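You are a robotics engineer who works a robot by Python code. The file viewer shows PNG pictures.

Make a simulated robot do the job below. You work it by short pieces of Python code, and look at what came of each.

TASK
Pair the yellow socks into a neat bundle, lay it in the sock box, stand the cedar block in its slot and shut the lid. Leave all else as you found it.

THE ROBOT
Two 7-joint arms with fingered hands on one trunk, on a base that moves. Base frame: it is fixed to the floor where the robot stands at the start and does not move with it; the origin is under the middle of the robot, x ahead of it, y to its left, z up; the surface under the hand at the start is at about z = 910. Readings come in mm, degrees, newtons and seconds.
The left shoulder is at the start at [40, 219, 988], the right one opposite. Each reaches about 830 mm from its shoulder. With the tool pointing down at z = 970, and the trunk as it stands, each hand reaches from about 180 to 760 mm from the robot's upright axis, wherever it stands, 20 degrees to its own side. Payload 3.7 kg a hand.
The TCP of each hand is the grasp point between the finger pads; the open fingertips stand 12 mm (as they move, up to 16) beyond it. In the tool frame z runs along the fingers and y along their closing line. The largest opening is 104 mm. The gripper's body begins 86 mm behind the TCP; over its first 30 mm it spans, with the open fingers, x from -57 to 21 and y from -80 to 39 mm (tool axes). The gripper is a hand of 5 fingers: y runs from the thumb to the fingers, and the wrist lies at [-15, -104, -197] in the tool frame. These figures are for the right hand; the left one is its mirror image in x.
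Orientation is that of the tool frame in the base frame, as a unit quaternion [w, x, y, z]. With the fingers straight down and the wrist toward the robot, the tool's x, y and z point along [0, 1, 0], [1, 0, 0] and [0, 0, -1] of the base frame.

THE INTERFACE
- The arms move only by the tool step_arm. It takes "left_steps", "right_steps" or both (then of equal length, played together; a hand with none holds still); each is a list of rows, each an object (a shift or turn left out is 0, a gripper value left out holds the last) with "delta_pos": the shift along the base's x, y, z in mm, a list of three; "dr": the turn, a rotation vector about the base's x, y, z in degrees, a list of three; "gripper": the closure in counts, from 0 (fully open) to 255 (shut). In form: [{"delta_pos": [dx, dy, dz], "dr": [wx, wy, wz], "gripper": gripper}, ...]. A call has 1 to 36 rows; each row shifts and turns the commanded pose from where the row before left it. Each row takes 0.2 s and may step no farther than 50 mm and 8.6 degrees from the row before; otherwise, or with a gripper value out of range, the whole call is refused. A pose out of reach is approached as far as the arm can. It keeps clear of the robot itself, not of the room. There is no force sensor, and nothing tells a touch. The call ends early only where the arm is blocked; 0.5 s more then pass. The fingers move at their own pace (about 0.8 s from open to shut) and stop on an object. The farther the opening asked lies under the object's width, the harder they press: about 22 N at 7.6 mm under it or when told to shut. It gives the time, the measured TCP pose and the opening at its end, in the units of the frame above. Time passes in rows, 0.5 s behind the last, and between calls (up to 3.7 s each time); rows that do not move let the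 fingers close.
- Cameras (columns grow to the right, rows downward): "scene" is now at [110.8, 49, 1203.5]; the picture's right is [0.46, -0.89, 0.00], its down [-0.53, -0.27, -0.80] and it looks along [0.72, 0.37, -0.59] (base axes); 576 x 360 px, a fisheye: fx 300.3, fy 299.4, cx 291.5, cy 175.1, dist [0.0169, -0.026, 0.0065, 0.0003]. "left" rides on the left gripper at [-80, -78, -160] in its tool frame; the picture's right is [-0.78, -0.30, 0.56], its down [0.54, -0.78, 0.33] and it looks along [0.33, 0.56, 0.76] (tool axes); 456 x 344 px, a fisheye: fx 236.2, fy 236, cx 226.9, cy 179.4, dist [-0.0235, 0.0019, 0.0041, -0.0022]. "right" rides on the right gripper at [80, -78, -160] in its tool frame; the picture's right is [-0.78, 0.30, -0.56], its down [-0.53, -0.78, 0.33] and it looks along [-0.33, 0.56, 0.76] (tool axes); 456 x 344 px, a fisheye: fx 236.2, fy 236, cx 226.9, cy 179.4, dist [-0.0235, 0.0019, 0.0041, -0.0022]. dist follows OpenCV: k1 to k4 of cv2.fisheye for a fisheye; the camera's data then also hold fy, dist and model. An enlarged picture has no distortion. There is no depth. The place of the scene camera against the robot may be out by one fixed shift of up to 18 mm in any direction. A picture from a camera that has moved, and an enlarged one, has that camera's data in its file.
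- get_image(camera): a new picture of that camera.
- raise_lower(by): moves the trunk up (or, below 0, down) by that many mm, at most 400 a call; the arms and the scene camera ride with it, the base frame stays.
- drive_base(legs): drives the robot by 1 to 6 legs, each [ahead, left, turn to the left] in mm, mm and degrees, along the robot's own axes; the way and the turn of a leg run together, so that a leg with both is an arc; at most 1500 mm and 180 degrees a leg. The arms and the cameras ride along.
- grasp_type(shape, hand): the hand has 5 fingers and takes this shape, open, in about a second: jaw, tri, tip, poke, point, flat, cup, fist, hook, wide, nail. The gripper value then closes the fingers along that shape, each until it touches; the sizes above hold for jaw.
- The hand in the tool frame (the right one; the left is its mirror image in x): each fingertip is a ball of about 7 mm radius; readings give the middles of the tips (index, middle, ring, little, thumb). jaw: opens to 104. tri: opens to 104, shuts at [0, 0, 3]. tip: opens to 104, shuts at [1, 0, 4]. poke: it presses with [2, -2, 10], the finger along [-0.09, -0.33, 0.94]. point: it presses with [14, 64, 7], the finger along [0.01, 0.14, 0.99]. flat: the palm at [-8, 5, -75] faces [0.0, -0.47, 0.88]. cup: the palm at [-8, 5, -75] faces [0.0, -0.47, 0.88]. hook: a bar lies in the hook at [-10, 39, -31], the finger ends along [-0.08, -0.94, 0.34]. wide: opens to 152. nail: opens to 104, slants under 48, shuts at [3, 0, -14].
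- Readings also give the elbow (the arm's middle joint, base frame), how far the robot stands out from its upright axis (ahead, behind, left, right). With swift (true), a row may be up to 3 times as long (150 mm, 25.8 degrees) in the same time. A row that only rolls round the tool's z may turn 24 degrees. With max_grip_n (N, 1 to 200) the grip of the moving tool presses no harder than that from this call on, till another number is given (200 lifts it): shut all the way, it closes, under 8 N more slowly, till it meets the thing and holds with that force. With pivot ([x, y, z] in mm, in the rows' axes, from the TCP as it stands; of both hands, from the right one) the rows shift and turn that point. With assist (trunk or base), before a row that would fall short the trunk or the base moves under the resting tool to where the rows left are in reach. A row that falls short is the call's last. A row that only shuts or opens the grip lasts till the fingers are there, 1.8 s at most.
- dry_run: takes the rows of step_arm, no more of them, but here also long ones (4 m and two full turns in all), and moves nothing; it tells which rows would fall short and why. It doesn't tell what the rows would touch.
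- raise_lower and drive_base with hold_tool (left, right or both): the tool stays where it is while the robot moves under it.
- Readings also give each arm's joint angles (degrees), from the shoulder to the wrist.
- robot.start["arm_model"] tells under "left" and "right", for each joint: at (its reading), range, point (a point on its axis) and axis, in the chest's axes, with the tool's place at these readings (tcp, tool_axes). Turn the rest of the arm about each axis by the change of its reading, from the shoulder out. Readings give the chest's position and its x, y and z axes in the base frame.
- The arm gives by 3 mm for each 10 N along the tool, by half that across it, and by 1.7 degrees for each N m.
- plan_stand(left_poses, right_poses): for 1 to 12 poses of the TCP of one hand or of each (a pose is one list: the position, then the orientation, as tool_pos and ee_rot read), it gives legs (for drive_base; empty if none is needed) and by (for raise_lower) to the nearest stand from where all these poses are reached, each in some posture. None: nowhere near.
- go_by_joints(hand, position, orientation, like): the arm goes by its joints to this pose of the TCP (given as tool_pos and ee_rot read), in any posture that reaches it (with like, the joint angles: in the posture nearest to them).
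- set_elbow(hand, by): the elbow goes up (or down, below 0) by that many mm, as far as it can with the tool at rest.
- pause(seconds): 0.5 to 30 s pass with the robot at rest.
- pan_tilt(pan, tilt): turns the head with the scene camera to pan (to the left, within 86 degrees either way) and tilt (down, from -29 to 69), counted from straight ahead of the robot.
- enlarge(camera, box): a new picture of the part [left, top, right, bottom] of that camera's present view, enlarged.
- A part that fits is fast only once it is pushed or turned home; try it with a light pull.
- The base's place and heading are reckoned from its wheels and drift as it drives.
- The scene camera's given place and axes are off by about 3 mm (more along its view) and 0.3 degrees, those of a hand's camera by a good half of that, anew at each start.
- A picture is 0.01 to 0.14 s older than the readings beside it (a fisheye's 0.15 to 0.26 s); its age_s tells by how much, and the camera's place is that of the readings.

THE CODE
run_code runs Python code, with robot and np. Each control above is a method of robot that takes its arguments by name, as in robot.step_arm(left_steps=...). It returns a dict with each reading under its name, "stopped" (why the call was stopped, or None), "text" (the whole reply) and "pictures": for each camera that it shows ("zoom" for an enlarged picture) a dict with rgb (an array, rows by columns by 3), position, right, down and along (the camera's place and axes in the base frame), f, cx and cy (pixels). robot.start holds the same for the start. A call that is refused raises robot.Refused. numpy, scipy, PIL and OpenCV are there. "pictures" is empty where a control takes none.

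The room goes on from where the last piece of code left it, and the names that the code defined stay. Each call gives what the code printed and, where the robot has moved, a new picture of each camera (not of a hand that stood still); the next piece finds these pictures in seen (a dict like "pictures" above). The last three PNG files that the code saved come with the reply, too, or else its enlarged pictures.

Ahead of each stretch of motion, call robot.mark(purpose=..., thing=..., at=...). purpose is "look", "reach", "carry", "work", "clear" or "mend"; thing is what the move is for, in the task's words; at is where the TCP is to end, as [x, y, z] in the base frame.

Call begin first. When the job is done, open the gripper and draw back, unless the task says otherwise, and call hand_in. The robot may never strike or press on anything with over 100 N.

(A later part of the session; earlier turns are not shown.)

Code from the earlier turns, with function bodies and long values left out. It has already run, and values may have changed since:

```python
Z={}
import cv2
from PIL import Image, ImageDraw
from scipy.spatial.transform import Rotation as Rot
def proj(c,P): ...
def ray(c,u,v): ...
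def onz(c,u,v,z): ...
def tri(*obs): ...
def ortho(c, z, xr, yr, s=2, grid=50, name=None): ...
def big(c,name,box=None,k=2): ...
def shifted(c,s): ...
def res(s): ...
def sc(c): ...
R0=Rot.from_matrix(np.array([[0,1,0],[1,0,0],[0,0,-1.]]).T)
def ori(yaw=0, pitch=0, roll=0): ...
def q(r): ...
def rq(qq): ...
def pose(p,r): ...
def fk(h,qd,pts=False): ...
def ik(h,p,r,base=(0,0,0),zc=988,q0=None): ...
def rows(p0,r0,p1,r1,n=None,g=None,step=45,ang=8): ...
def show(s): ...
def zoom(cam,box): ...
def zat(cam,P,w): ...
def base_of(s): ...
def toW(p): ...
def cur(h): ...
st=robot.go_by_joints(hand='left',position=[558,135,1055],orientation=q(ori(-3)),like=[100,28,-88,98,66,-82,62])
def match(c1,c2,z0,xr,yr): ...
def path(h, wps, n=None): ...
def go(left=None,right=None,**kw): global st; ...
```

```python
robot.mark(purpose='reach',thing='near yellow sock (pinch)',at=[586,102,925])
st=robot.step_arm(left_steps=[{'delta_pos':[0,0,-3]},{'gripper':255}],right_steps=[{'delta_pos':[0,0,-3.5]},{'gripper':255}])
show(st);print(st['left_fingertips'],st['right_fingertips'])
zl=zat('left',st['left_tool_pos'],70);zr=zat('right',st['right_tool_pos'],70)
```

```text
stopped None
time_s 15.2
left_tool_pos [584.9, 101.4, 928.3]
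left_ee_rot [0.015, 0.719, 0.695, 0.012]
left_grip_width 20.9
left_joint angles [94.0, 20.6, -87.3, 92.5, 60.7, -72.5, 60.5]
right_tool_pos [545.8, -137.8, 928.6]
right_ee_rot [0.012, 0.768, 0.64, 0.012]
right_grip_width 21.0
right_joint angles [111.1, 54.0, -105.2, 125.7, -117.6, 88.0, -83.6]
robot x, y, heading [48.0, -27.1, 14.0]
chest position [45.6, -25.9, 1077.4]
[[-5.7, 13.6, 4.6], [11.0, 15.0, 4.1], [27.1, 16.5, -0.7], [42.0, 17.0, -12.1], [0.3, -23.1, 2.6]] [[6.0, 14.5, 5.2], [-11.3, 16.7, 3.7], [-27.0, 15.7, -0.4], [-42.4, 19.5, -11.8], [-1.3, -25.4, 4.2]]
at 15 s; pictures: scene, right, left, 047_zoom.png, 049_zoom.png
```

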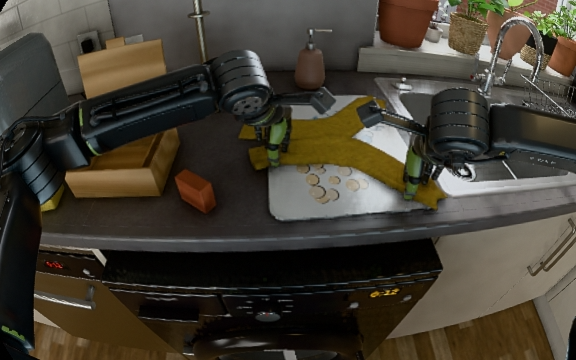

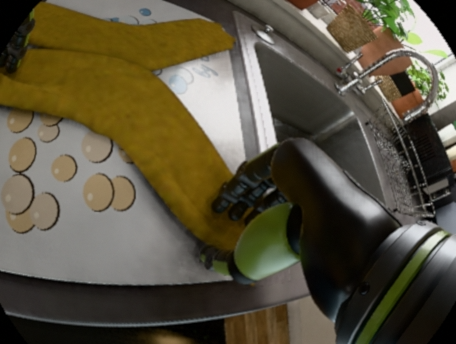

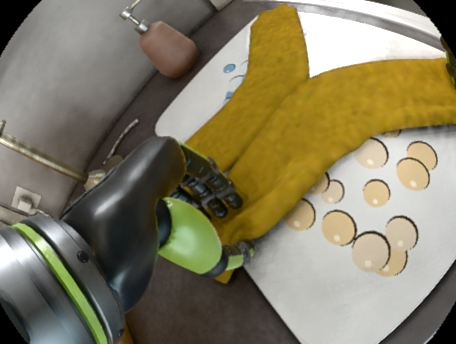

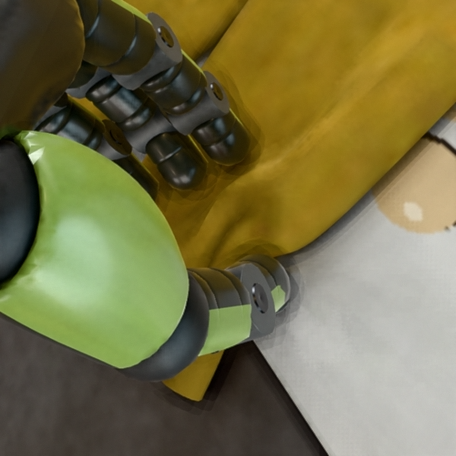

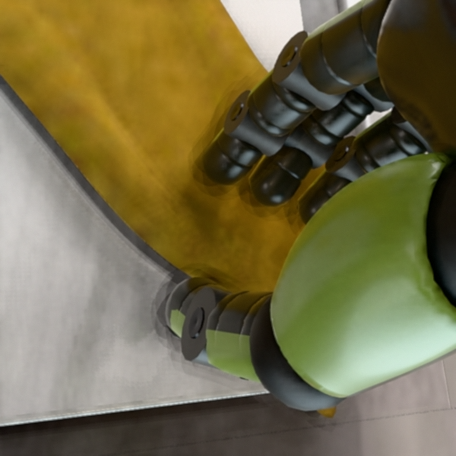

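```python
st=robot.step_arm(left_steps=[{'delta_pos':[0,0,1.5]},{'delta_pos':[0,0,1.5]},{}],right_steps=[{'delta_pos':[0,0,1.5]},{'delta_pos':[0,0,1.5]},{}])
show(st);print(st['left_fingertips'],st['right_fingertips'])
zl=zat('left',st['left_tool_pos'],70);zr=zat('right',st['right_tool_pos'],70)
```

```text
stopped None
time_s 17.4
left_tool_pos [586.1, 101.1, 928.7]
left_ee_rot [0.015, 0.719, 0.695, 0.012]
left_grip_width 0.0
left_joint angles [94.2, 20.4, -87.2, 92.3, 60.9, -72.7, 60.4]
right_tool_pos [547.4, -137.8, 928.3]
right_ee_rot [0.014, 0.767, 0.642, 0.013]
right_grip_width 0.1
right_joint angles [111.3, 54.1, -105.2, 126.1, -117.9, 88.3, -83.5]
robot x, y, heading [48.0, -27.1, 14.0]
chest position [47.4, -26.8, 1076.3]
[[-5.9, 3.0, 3.2], [11.1, 2.6, 4.0], [28.2, 0.6, 1.0], [42.1, 2.4, -12.5], [0.2, -12.1, 3.3]] [[6.6, 2.0, 3.7], [-13.3, -0.7, 4.1], [-28.5, -0.8, -0.1], [-43.2, 1.6, -12.8], [-0.3, -8.6, 4.3]]
at 17 s; pictures: scene, right, left, 053_zoom.png, 055_zoom.png
```

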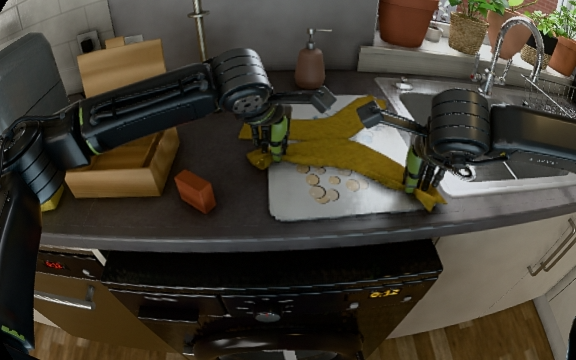

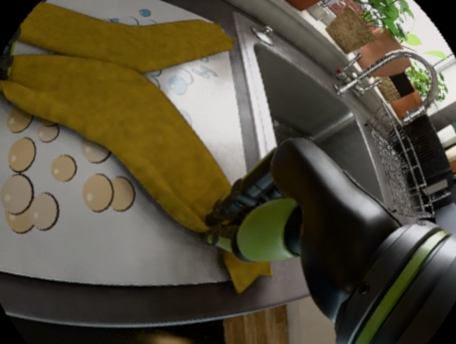

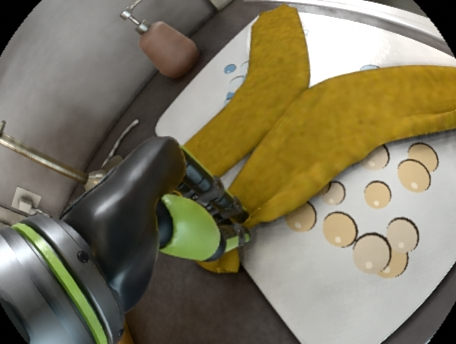

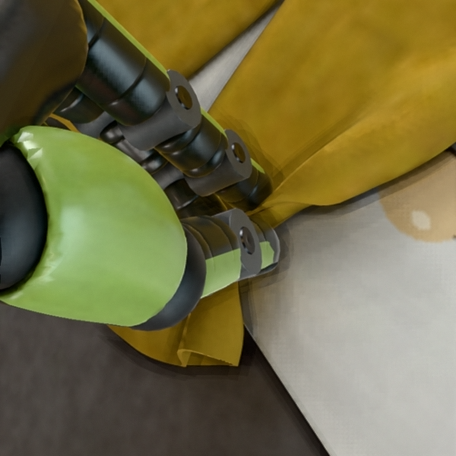

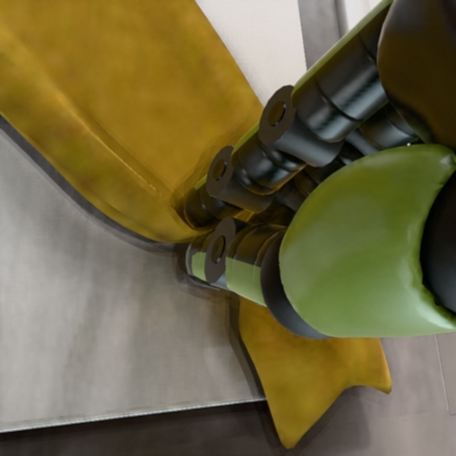

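```python
robot.mark(purpose='carry',thing='near yellow sock',at=[640,118,1075])
go(left=[([588,102,955],ori(-1,2),255,2),([605,108,1020],ori(5,3),255,3),([630,118,1075],ori(12,5),255,3)],
   right=[([550,-137,955],ori(-9,2),255,2),([600,-131,1020],ori(0,3),255,3),([676,-116,1075],ori(10,5),255,3)])
zs=zoom('scene',[230,40,470,220])
```

```text
stopped None t 20.1
left [630.6, 117.1, 1075.4] yaw,-pitch,roll [11.8 -5.   0.2] w 0.0 [108.1, 11.2, -82.0, 72.0, 67.3, -84.5, 58.3]
right [672.4, -118.6, 1074.3] yaw,-pitch,roll [ 9.7 -5.1  0.1] w 0.1 [118.0, 45.9, -96.1, 89.8, -102.1, 76.0, -130.4]
at 20 s; pictures: scene, right, left, 058_zoom.png
```

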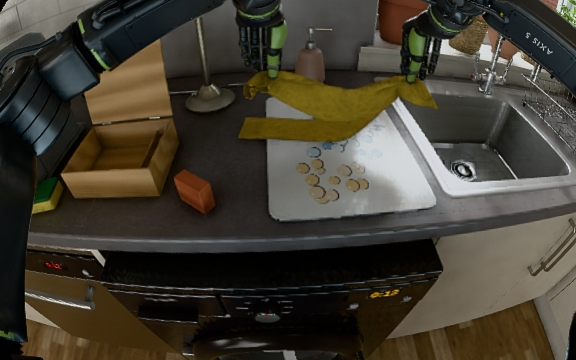

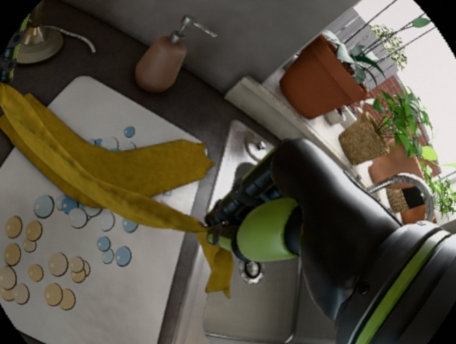

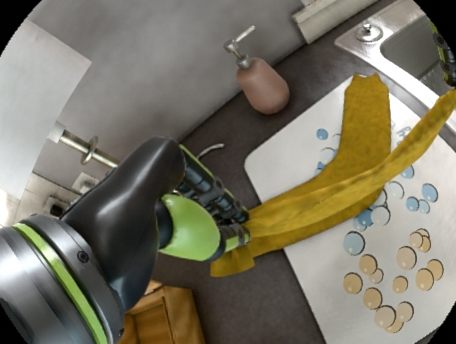

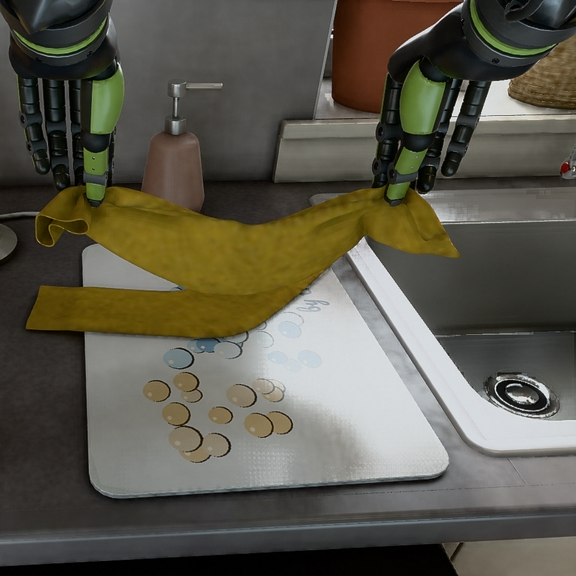

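```python
zs=sc(zs)
pl,_=cur('left');pr,_=cur('right')
u=(pl-pr);u[2]=0;u/=np.linalg.norm(u);n=np.array([u[1],-u[0],0])
def onplane(c,uv,p0,n):
    o,d=ray(c,*uv);return o+d*((p0-o)@n)/(d@n)
for off in (-15,0,15):
    print(off,[onplane(zs,uv,pl+n*off,n).round() for uv in [(255,294),(250,226)]])
ortho(zs,921,(560,910),(-200,240),2,name='a.png')
zr=zoom('right',[0,60,260,300]);zl=zoom('left',[200,60,455,290])
ortho(zr,921,(560,910),(-200,240),2,name='b.png');ortho(zl,921,(560,910),(-200,240),2,name='c.png')
```

```text
-15 [array([640., -21., 980.]), array([ 638.,   -8., 1045.])]
0 [array([655., -21., 970.]), array([ 653.,   -8., 1038.])]
15 [array([670., -22., 961.]), array([ 668.,   -8., 1030.])]
at 20 s; pictures: a.png, b.png, c.png
```

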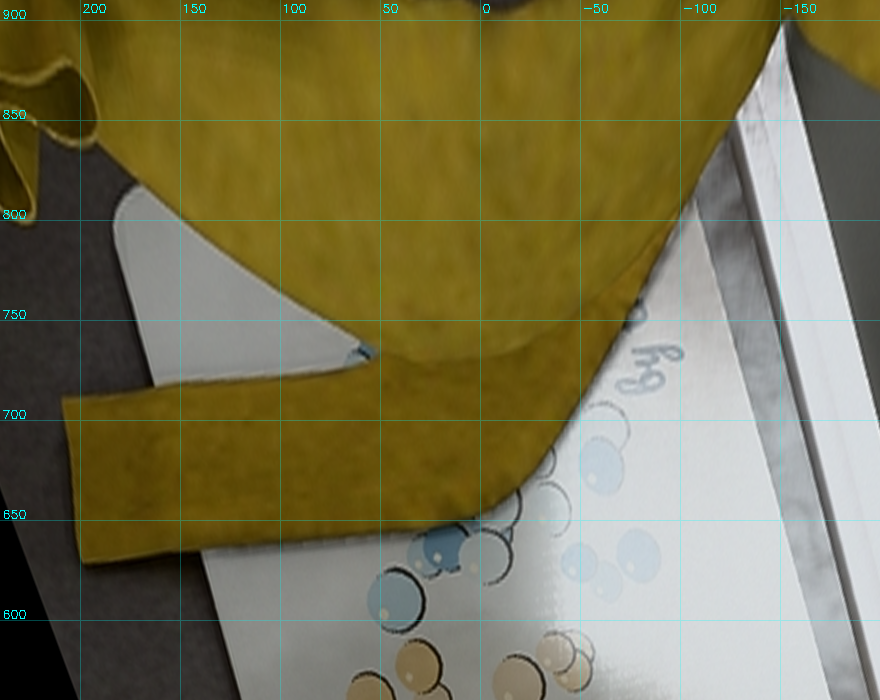

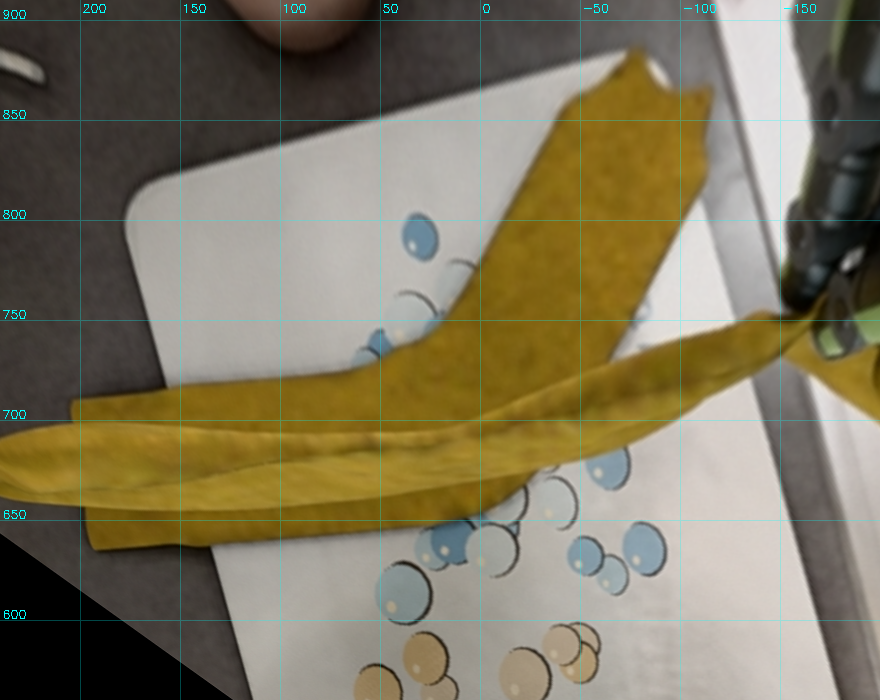

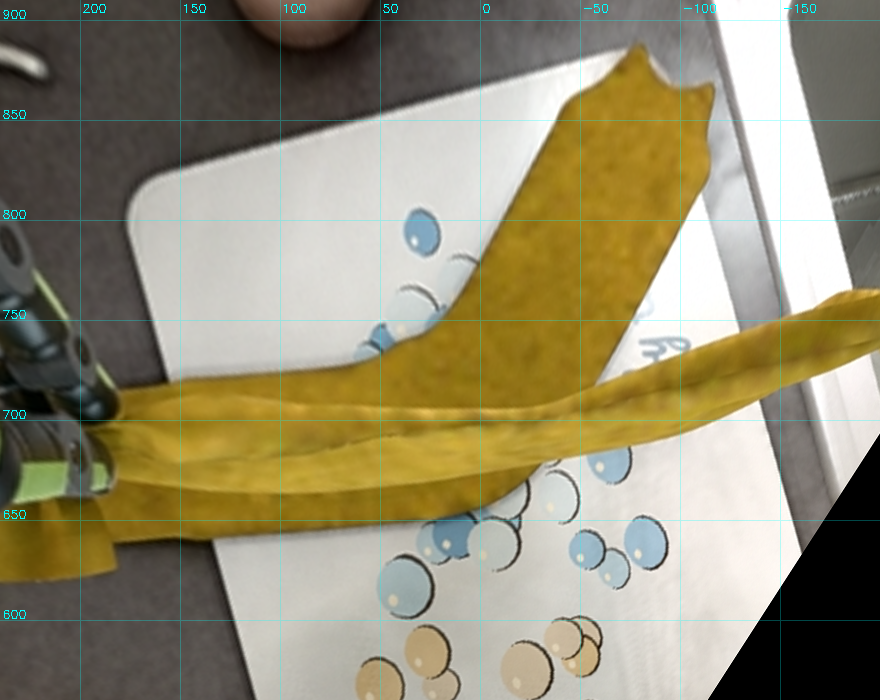

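```python
nA=np.array([0.861,0.509,0]);FL=np.array([683,141,0.]);FR=np.array([814,-57,0.])
prof=[(-100,1045,3),(-92,1024,1),(-68,1014,1),(-44,997,1),(-22,975,1),(-8,954,1),(0,940,1)]
wl=[(FL+nA*d+[0,0,z],ori(24,2),255,k) for d,z,k in prof]
wr=[(FR+nA*d+[0,0,z],ori(28,5+ (d+100)*0.04),255,k) for d,z,k in prof]
print(robot.dry_run(left_steps=path('left',wl),right_steps=path('right',wr))['text'])
```

```text
every row is in reach
left fingertips at the last pose, as now bent (base frame): [[688.0, 138.0, 936.0], [681.0, 154.0, 936.0], [672.0, 167.0, 939.0], [667.0, 181.0, 952.0], [672.0, 137.0, 936.0]]
right fingertips at the last pose, as now bent (base frame): [[814.0, -47.0, 935.0], [822.0, -65.0, 935.0], [829.0, -79.0, 939.0], [836.0, -92.0, 951.0], [809.0, -59.0, 933.0]]
at 20 s; pictures: scene
```

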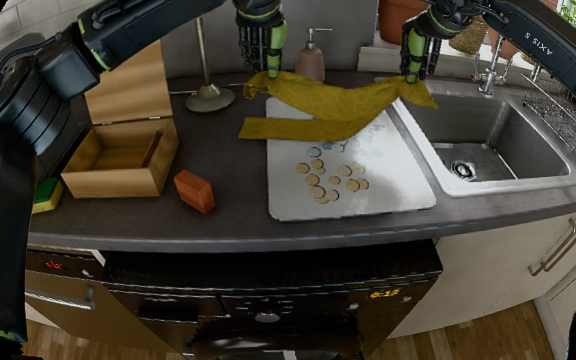

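```python
robot.mark(purpose='carry',thing='near yellow sock onto the far one',at=[683,141,940])
go(left=wl,right=wr)
zs=sc(zoom('scene',[220,60,420,190]))
zr=zoom('right',[0,20,300,320]);zl=zoom('left',[170,40,455,320])
ortho(zs,924,(560,910),(-200,240),2,name='a.png')
ortho(zr,924,(560,910),(-200,240),2,name='b.png');ortho(zl,924,(560,910),(-200,240),2,name='c.png')
```

```text
stopped None t 22.8
left [682.6, 142.0, 941.6] yaw,-pitch,roll [23.8 -1.7  0.3] w 0.0 [97.0, 5.4, -90.5, 58.9, 60.5, -76.8, 66.5]
right [815.9, -57.2, 940.5] yaw,-pitch,roll [28.3 -8.9 -0.2] w 0.1 [95.0, 27.2, -91.6, 47.7, -93.6, 47.7, -171.4]
at 23 s; pictures: scene, right, left, a.png, b.png, c.png
```

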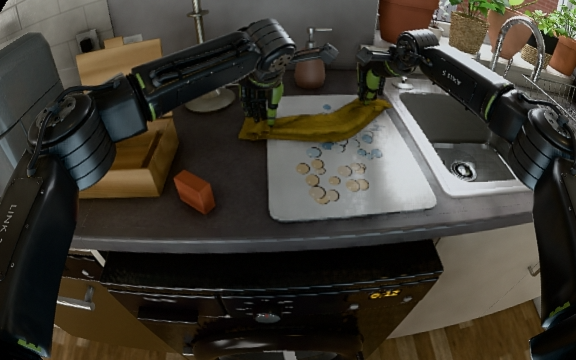

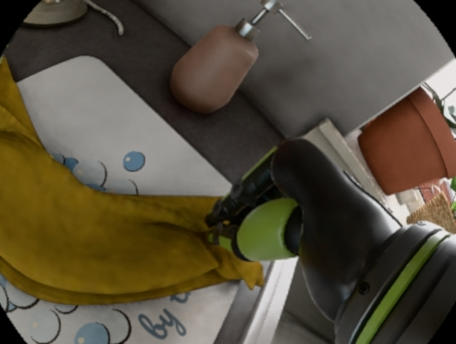

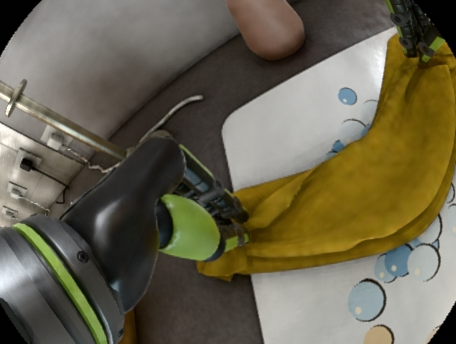

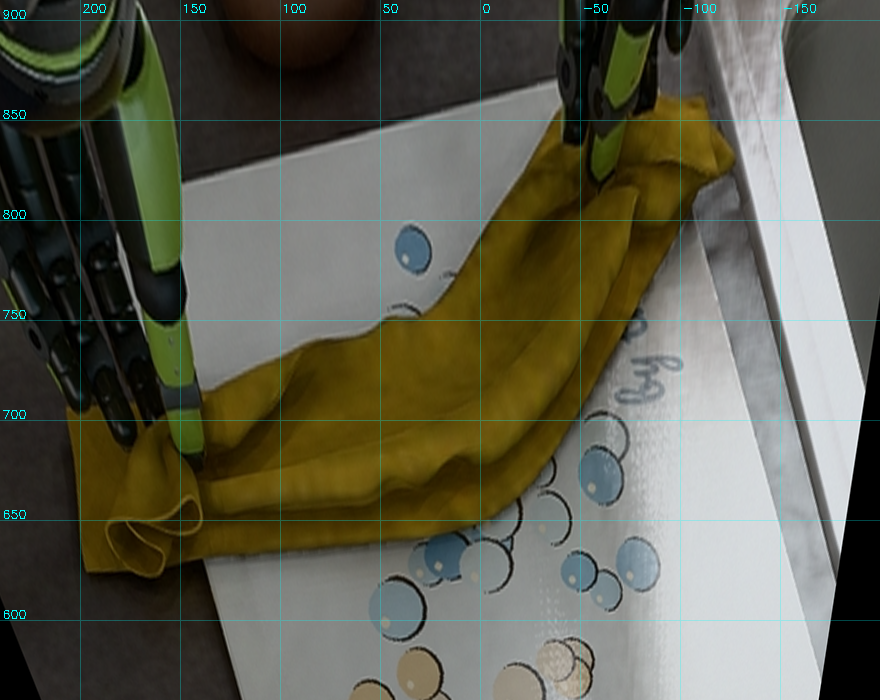

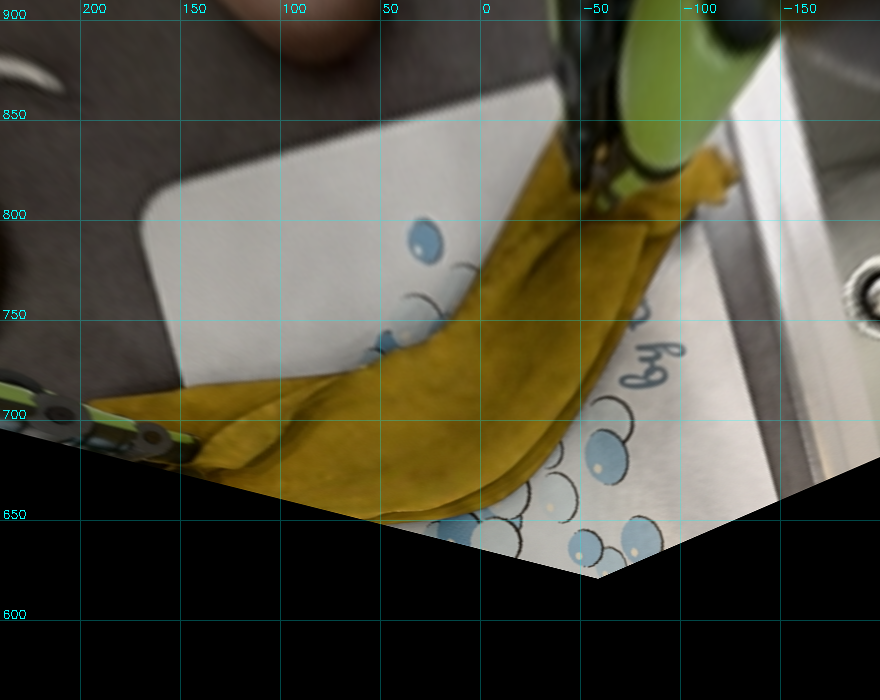

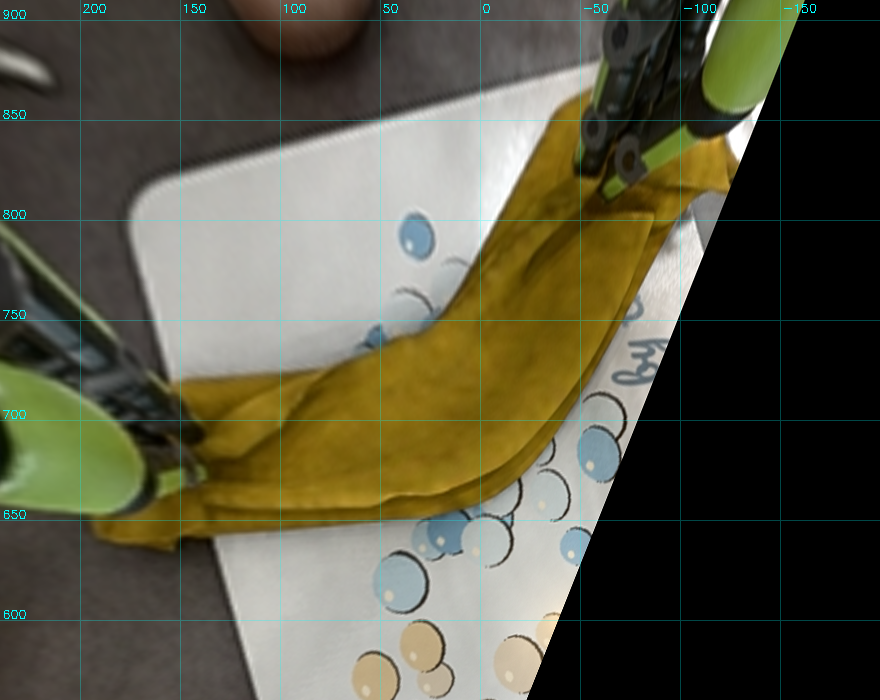

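```python
robot.mark(purpose='clear',thing='yellow socks',at=[694,148,946])
dl=[5,3,0];dr_=[4,3,0]
st=robot.step_arm(left_steps=[{'delta_pos':dl,'gripper':205},{'delta_pos':dl,'gripper':175},{'delta_pos':[4,2,4]}],right_steps=[{'delta_pos':dr_,'gripper':205},{'delta_pos':dr_,'gripper':175},{'delta_pos':[3,2,4]}])
show(st)
zs=sc(zoom('scene',[220,70,410,170]))
zl=zat('left',st['left_tool_pos'],80);zr=zat('right',st['right_tool_pos'],80)
```

```text
stopped None
time_s 23.7
left_tool_pos [693.7, 147.8, 941.3]
left_ee_rot [0.007, 0.546, 0.838, 0.014]
left_grip_width 32.7
left_joint angles [96.6, 4.2, -90.2, 54.8, 60.6, -75.5, 64.0]
right_tool_pos [819.4, -53.0, 940.0]
right_ee_rot [0.04, 0.511, 0.856, 0.068]
right_grip_width 33.4
right_joint angles [96.1, 25.8, -95.0, 45.8, -90.3, 46.2, -172.2]
robot x, y, heading [48.0, -27.1, 14.0]
chest position [50.2, -27.1, 1078.4]
at 24 s; pictures: scene, right, left, 070_zoom.png, 072_zoom.png, 074_zoom.png
```

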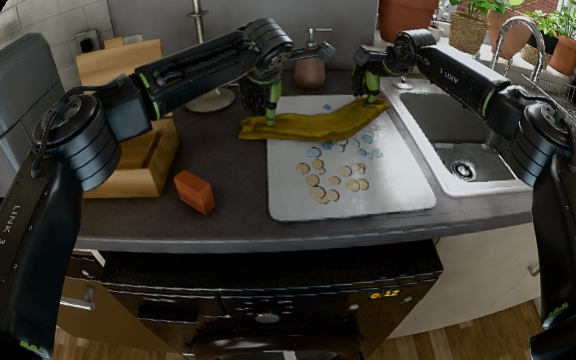

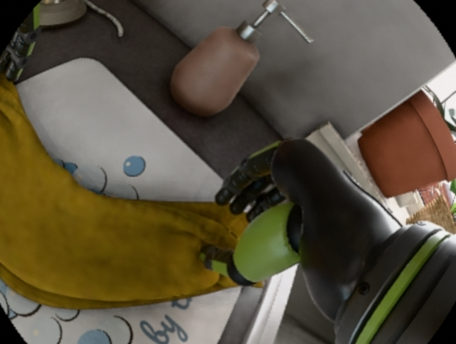

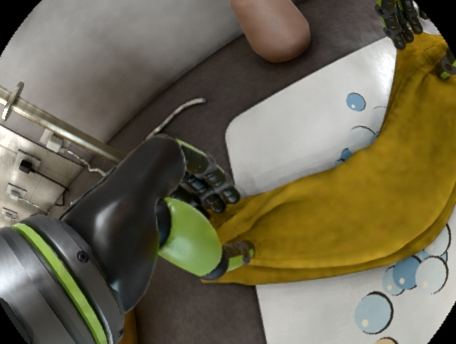

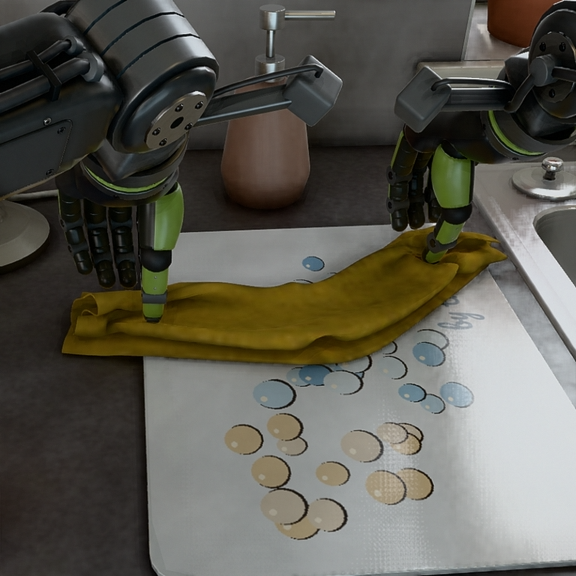

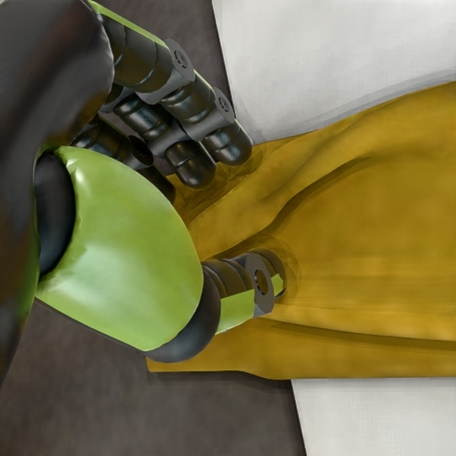

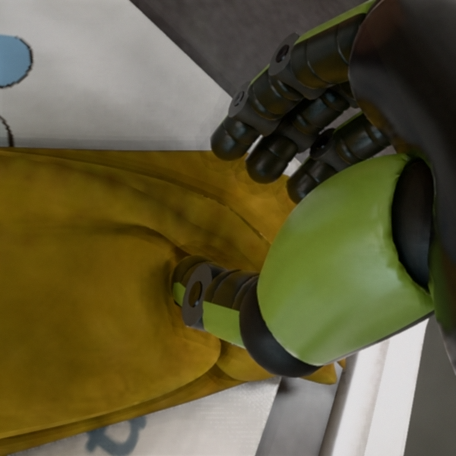

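```python
robot.mark(purpose='clear',thing='yellow socks',at=[698,150,985])
pl,rl=cur('left');pr,rr=cur('right')
go(left=[(pl+[6,3,14],rl,165,1),(pl+[2,0,45],ori(18,2),150,1)],right=[(pr+[4,2,14],rr,165,1),(pr+[2,-6,45],ori(28,14),150,1)])
zs=sc(zoom('scene',[220,70,410,170]))
zr=zoom('right',[0,60,320,340]);zl=zoom('left',[170,40,455,320])
ortho(zs,926,(560,910),(-200,240),2,name='a.png')
ortho(zr,926,(560,910),(-200,240),2,name='b.png');Image.fromarray(zs['rgb']).resize((1000,1000),Image.BICUBIC).crop((0,300,1000,750)).save('c.png')
```

```text
stopped None t 25.2
left [699.2, 149.8, 954.6] yaw,-pitch,roll [23.8 -1.7  0.3] w 36.0 [97.6, 3.1, -89.2, 51.7, 61.4, -75.7, 61.4]
right [820.6, -50.9, 943.3] yaw,-pitch,roll [28.3 -9.  -0. ] w 36.0 [96.5, 25.6, -94.8, 45.5, -90.2, 46.7, -172.4]
right hand out of reach, approached as far as the arm can: row 1 (row 1: joint 7 at its end (1 is at the shoulder); short by 10.0 mm and 0.0 degrees)
at 25 s; pictures: scene, right, left, a.png, b.png, c.png
```

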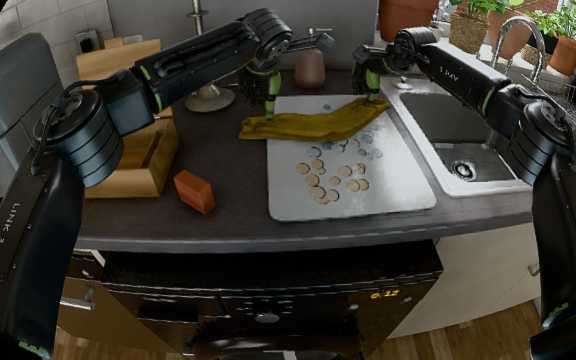

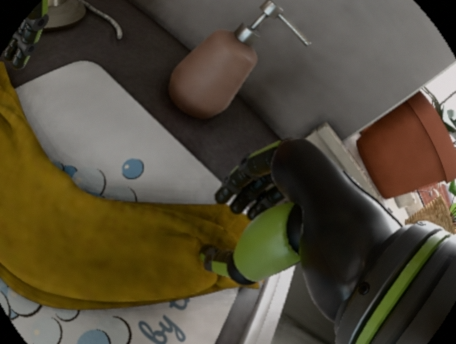

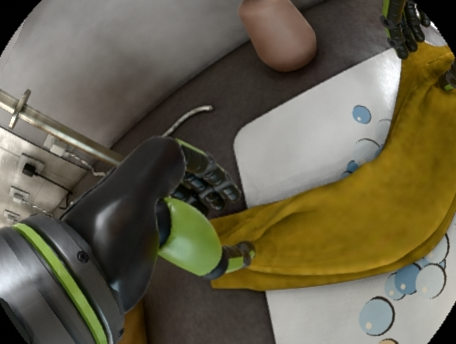

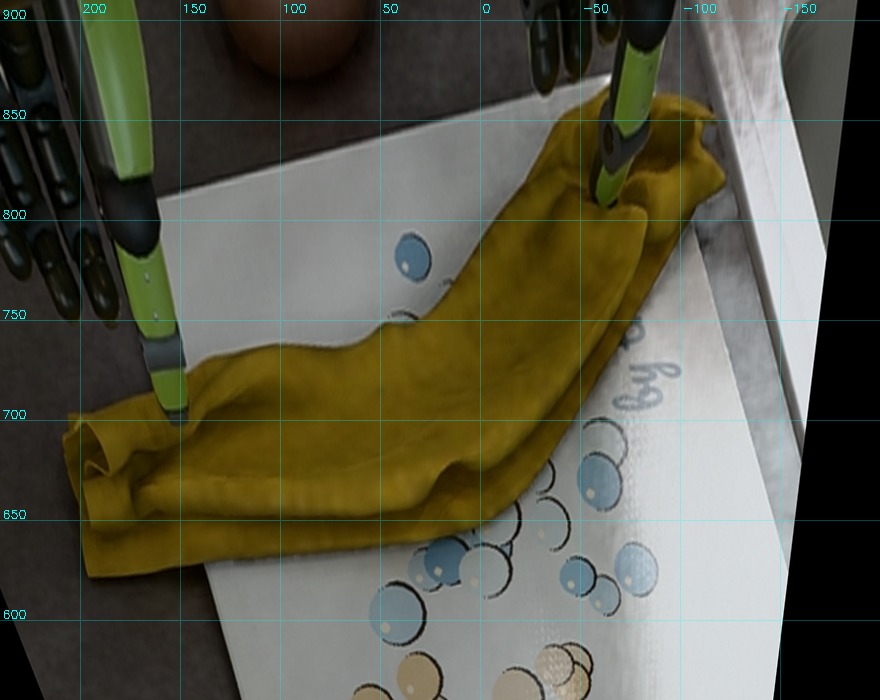

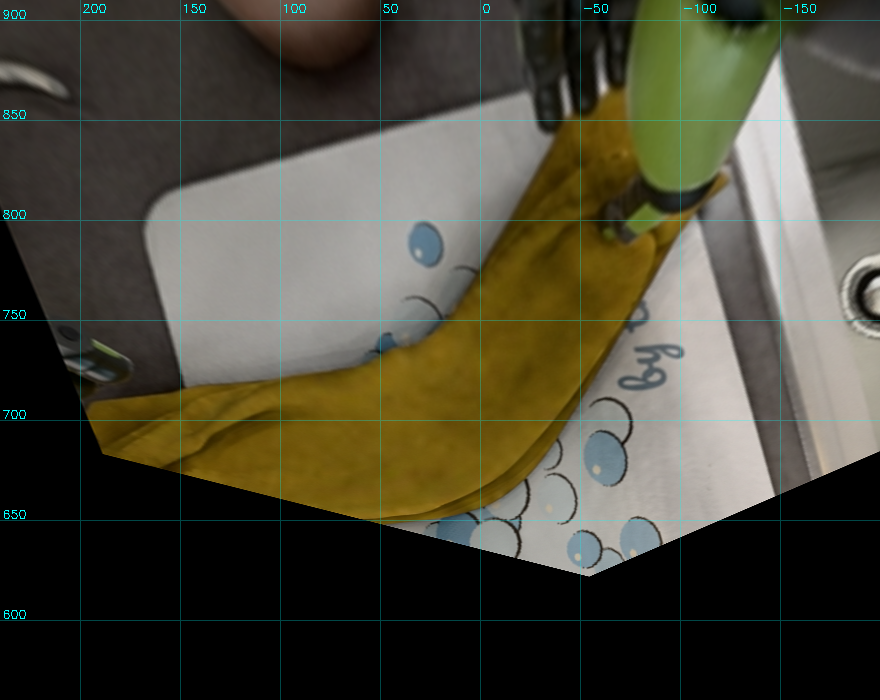

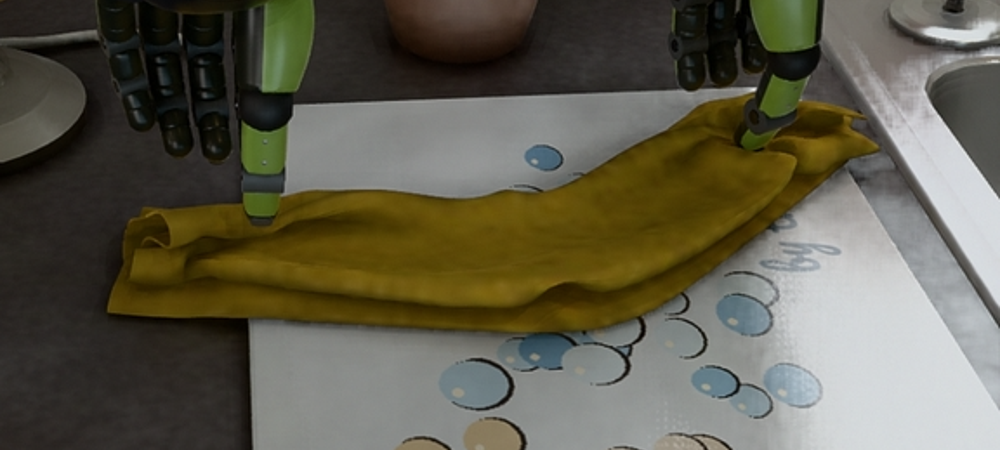

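```python
B,ZC=base_of(st);print(B,ZC)
QA=[96,25,-85,45,-100,46,-160];QB=[96,25,-90,45,88,-46,8]
for hd in (14,24,30):
  b=(B[0],B[1],hd);print('heading',hd)
  for nm,p,r in [('toe62',[835,-68,928],ori(62,0)),('toe45',[830,-66,928],ori(45,2)),('toe30',[825,-62,928],ori(30,3)),('apex',[750,50,1090],ori(30,5)),('lay',[675,165,945],ori(5,0)),('lay roll',[675,165,945],ori(5,0,-20)),('heel',[690,25,928],ori(92,0)),('lay2',[675,170,955],ori(92,0)),('lay2b',[675,170,955],ori(92,-15,15))]:
    print('  ',nm,ik('right',p,r,b,ZC,QA),ik('right',p,r,b,ZC,QB))
print(ori(5,0,-20).apply([0,0,1]),ori(92,-15,15).apply([0,0,1]))
```

```text
(50.2, -27.1, 14.0) 1078.4
heading 14
   toe62 (array([ 106.,   33., -118.,   71.,  -90.,   33., -170.]), 141.9) (array([ 94.,  12., -90.,   8., 120., -67., -57.]), 40.8)
   toe45 (array([ 100.,   31., -104.,   60.,  -90.,   43., -170.]), 78.4) (array([ 94.,  10., -86.,   8., 109., -61., -39.]), 11.9)
   toe30 (array([  97.,   26.,  -98.,   47.,  -90.,   49., -170.]), 24.2) (array([ 93.,  18., -88.,  29.,  93., -55.,  -7.]), 0.0)
   apex (array([ 108.,   12.,  -85.,   41.,  -95.,   69., -165.]), 0.0) (array([110.,  12., -91.,  41.,  90., -67.,  15.]), 0.0)
   lay (array([ 100.,   -4.,  -97.,   48., -111.,   74., -115.]), 0.0) (array([ 102.,   -4., -102.,   48.,   74.,  -72.,   66.]), 0.0)
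   lay roll (array([  96.,  -21.,  -90.,   23., -126.,   84., -134.]), 6.9) (array([ 96., -21., -90.,  23.,  54., -84.,  46.]), 6.9)
   heel (array([ 124.,   24., -142.,   98.,  -90.,    9., -170.]), 156.1) (array([ 90.,  17., -75.,  39., 109., -79., -58.]), 0.0)
   lay2 (array([ 108.,   15., -111.,   82.,  -90.,   34., -170.]), 147.1) (array([ 96., -11., -83.,   8., 117., -76., -61.]), 16.0)
   lay2b (array([  94.,   10.,  -82.,   70.,  -90.,   71., -170.]), 183.4) (array([ 98., -12., -89.,   8., 117., -87., -49.]), 72.1)
heading 24
   toe62 (array([ 111.,   47., -122.,   78.,  -90.,   35., -170.]), 127.8) (array([ 94.,  23., -87.,   8., 116., -72., -57.]), 12.0)
   toe45 (array([ 103.,   46., -107.,   67.,  -90.,   45., -170.]), 62.5) (array([ 92.,  36., -84.,  38.,  99., -60., -23.]), 0.0)
   toe30 (array([  98.,   42.,  -99.,   55.,  -90.,   51., -170.]), 5.1) (array([ 96.,  41., -93.,  53.,  88., -53.,   7.]), 0.0)
   apex (array([ 110.,   31.,  -88.,   60.,  -98.,   71., -155.]), 0.0) (array([113.,  31., -93.,  59.,  86., -69.,  25.]), 0.0)
   lay (array([ 101.,   13.,  -97.,   66., -114.,   79., -106.]), 0.0) (array([ 104.,   13., -102.,   66.,   70.,  -76.,   75.]), 0.0)
   lay roll (array([ 102.,   -2., -104.,   46., -113.,   88., -120.]), 0.0) (array([ 104.,   -2., -109.,   46.,   72.,  -86.,   60.]), 0.0)
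   heel (array([ 128.,   37., -145.,  103.,  -92.,   15., -170.]), 143.3) (array([ 89.,  38., -78.,  59., 111., -74., -49.]), 0.0)
   lay2 (array([ 109.,   28., -111.,   88.,  -90.,   38., -170.]), 129.6) (array([ 93.,  13., -77.,  36., 107., -74., -46.]), 0.0)
   lay2b (array([  93.,   22.,  -79.,   74.,  -90.,   77., -170.]), 160.9) (array([ 98.,  -3., -93.,   8., 120., -90., -49.]), 40.8)
heading 30
   toe62 (array([ 117.,   55., -128.,   81.,  -90.,   35., -170.]), 121.6) (array([ 92.,  37., -77.,  22., 105., -72., -51.]), 0.0)
   toe45 (array([ 106.,   56., -109.,   72.,  -90.,   46., -170.]), 55.4) (array([ 93.,  49., -86.,  50.,  98., -58., -17.]), 0.0)
   toe30 (array([  94.,   53.,  -88.,   62.,  -98.,   56., -169.]), 0.0) (array([ 97.,  52., -94.,  62.,  86., -54.,  12.]), 0.0)
   apex (array([ 111.,   41.,  -88.,   68., -100.,   73., -152.]), 0.0) (array([114.,  41., -93.,  68.,  83., -71.,  29.]), 0.0)
   lay (array([ 101.,   23.,  -97.,   74., -115.,   82., -102.]), 0.0) (array([ 104.,   23., -101.,   74.,   68.,  -79.,   79.]), 0.0)
   lay roll (array([ 103.,    9., -104.,   57., -114.,   91., -115.]), 0.0) (array([ 105.,    8., -110.,   57.,   71.,  -89.,   66.]), 0.0)
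   heel (array([ 130.,   47., -145.,  107.,  -93.,   21., -170.]), 137.8) (array([ 89.,  49., -79.,  68., 111., -72., -46.]), 0.0)
   lay2 (array([ 111.,   36., -112.,   91.,  -90.,   40., -170.]), 120.3) (array([ 93.,  26., -79.,  50., 107., -72., -39.]), 0.0)
   lay2b (array([  91.,   30.,  -76.,   77.,  -90.,   80., -170.]), 148.3) (array([ 98.,   3., -95.,   8., 121., -93., -49.]), 22.2)
[ 0.02980902 -0.34071865 -0.93969262] [-0.24993651 -0.25888036 -0.9330127 ]
at 25 s; pictures: none, as the robot has not moved
```

```python
HP=np.array([[6,30,10],[-43,40,-12],[0,-30,10],[80,-78,-160],[-57,39,-100]],float)
def sweep(h,qa,qb,b):
    Rz=Rot.from_euler('z',b[2],degrees=True);o=np.array([b[0],b[1],ZC])
    hp=HP*([-1,1,1] if h=='left' else 1)
    for t in np.linspace(0,1,9):
        T,A,P=fk(h,np.array(qa)+(np.array(qb)-qa)*t,True)
        print(round(t,2),'tcp',(Rz.apply(T)+o).round(),'cam',(Rz.apply(T+A@hp[3])+o).round(),'wrist',(Rz.apply(P[5])+o).round())
b=(B[0],B[1],29)
qa,e=ik('right',[770,-95,1000],ori(15,8),b,ZC,QA);qb,e2=ik('right',[815,-80,1000],ori(45,3),b,ZC,QB);print(qa,e,qb,e2)
sweep('right',qa,qb,b)
pl,rl=cur('left');pr,rr=cur('right')
wl=[(pl+[-5,0,35],rl,150,1),([560,215,1040],ori(10,0),0,4)]
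wr=[(pr+[0,0,20],ori(24,12),165,1),([770,-95,1000],ori(15,8),100,4)]
print(robot.dry_run(left_steps=path('left',wl),right_steps=path('right',wr))['text'])
```

```text
[ 102.   63.  -88.   87. -114.   68. -139.] 0.0 [101.  51. -86.  53.  98. -65. -15.] 0.0
0.0 tcp [771. -99. 999.] cam [ 654.  -47. 1146.] wrist [ 648. -146. 1180.]
0.12 tcp [ 744.    4. 1040.] cam [ 674.  -49. 1215.] wrist [ 662. -149. 1182.]
0.25 tcp [ 745.   56. 1137.] cam [ 720.  -93. 1261.] wrist [ 676. -151. 1185.]
0.38 tcp [ 789.   40. 1233.] cam [ 771. -153. 1253.] wrist [ 689. -155. 1187.]
0.5 tcp [ 861.  -28. 1275.] cam [ 800. -195. 1196.] wrist [ 701. -158. 1189.]
0.62 tcp [ 924. -104. 1236.] cam [ 791. -195. 1127.] wrist [ 713. -162. 1190.]
0.75 tcp [ 941. -145. 1142.] cam [ 754. -159. 1090.] wrist [ 724. -166. 1191.]
0.88 tcp [ 900. -133. 1046.] cam [ 715. -114. 1105.] wrist [ 734. -170. 1192.]
1.0 tcp [ 815.  -82. 1001.] cam [ 697.  -87. 1156.] wrist [ 744. -175. 1192.]
every row is in reach
left fingertips at the last pose, as now bent (base frame): [[586.0, 215.0, 1036.0], [583.0, 232.0, 1036.0], [580.0, 249.0, 1038.0], [579.0, 263.0, 1051.0], [534.0, 212.0, 1036.0]]
right fingertips at the last pose, as now bent (base frame): [[791.0, -83.0, 1000.0], [796.0, -99.0, 1000.0], [800.0, -116.0, 1004.0], [804.0, -130.0, 1017.0], [744.0, -101.0, 994.0]]
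at 25 s; pictures: scene
```

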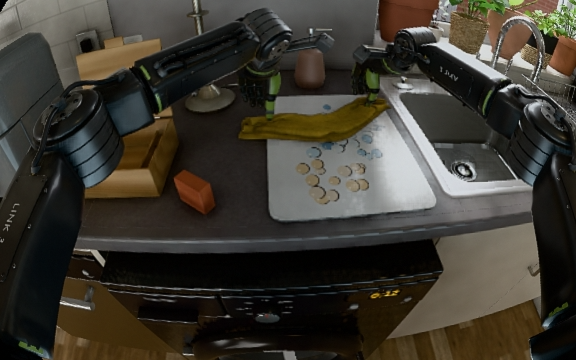

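```python
robot.mark(purpose='clear',thing='yellow socks',at=[770,-95,1000])
go(left=wl,right=wr)
robot.mark(purpose='reach',thing='toes of the yellow socks',at=[770,-95,1000])
st=robot.drive_base(legs=[[0,0,15]],hold_tool='right')
st=robot.pan_tilt(pan=-16,tilt=40)
show(st)
```

```text
stopped None t 26.8
left [559.0, 218.4, 1038.0] yaw,-pitch,roll [10.1 -0.3 -0.2] w 95.7 [105.5, 33.5, -82.1, 93.6, 72.8, -84.6, 56.4]
right [767.7, -95.7, 1000.3] yaw,-pitch,roll [14.6 -8.3 -0.2] w 61.8 [108.1, 37.2, -101.6, 70.3, -103.0, 56.7, -141.3]
stopped None
time_s 30.6
left_tool_pos [478.5, 341.6, 1039.0]
left_ee_rot [0.002, 0.537, 0.844, 0.002]
left_grip_width 95.7
left_joint angles [105.5, 33.4, -82.1, 93.5, 72.9, -84.7, 56.3]
right_tool_pos [767.8, -95.6, 1000.4]
right_ee_rot [0.048, 0.611, 0.789, 0.055]
right_grip_width 61.8
right_joint angles [112.9, 62.3, -102.8, 87.3, -110.4, 63.4, -135.9]
robot x, y, heading [45.5, -26.3, 29.2]
chest position [48.8, -25.8, 1076.3]
at 31 s; pictures: scene, right, left
```

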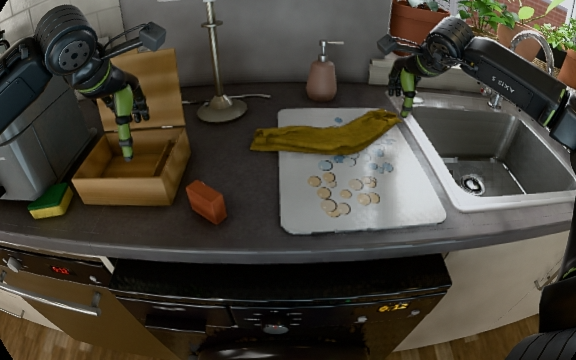

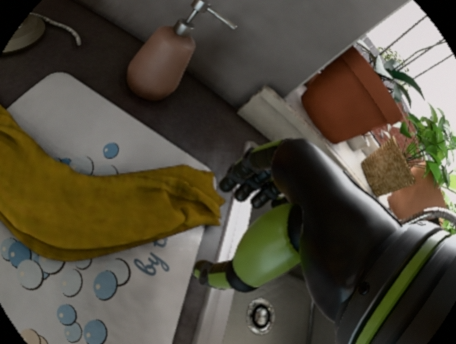

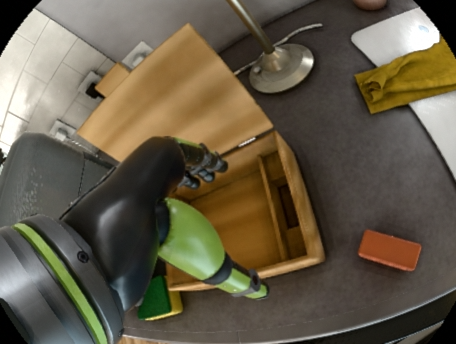

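```python
zr=zoom('right',[120,130,260,270]);Z['r_toe']=zr
zr2=zoom('right',[0,70,260,330])
zl=zoom('left',[340,20,455,135])
zs=sc(zoom('scene',[240,70,420,190]))
ortho(zr2,922,(620,920),(-180,180),3,grid=20,name='a.png')
big(zr,'b.png',None,2)
w=Image.new('RGB',(1200,700));w.paste(Image.fromarray(zl['rgb']).resize((600,600)),(0,0));w.paste(Image.fromarray(zs['rgb']).resize((600,600)),(600,0));w.save('c.png')
```

```text
at 33 s; pictures: a.png, b.png, c.png
```

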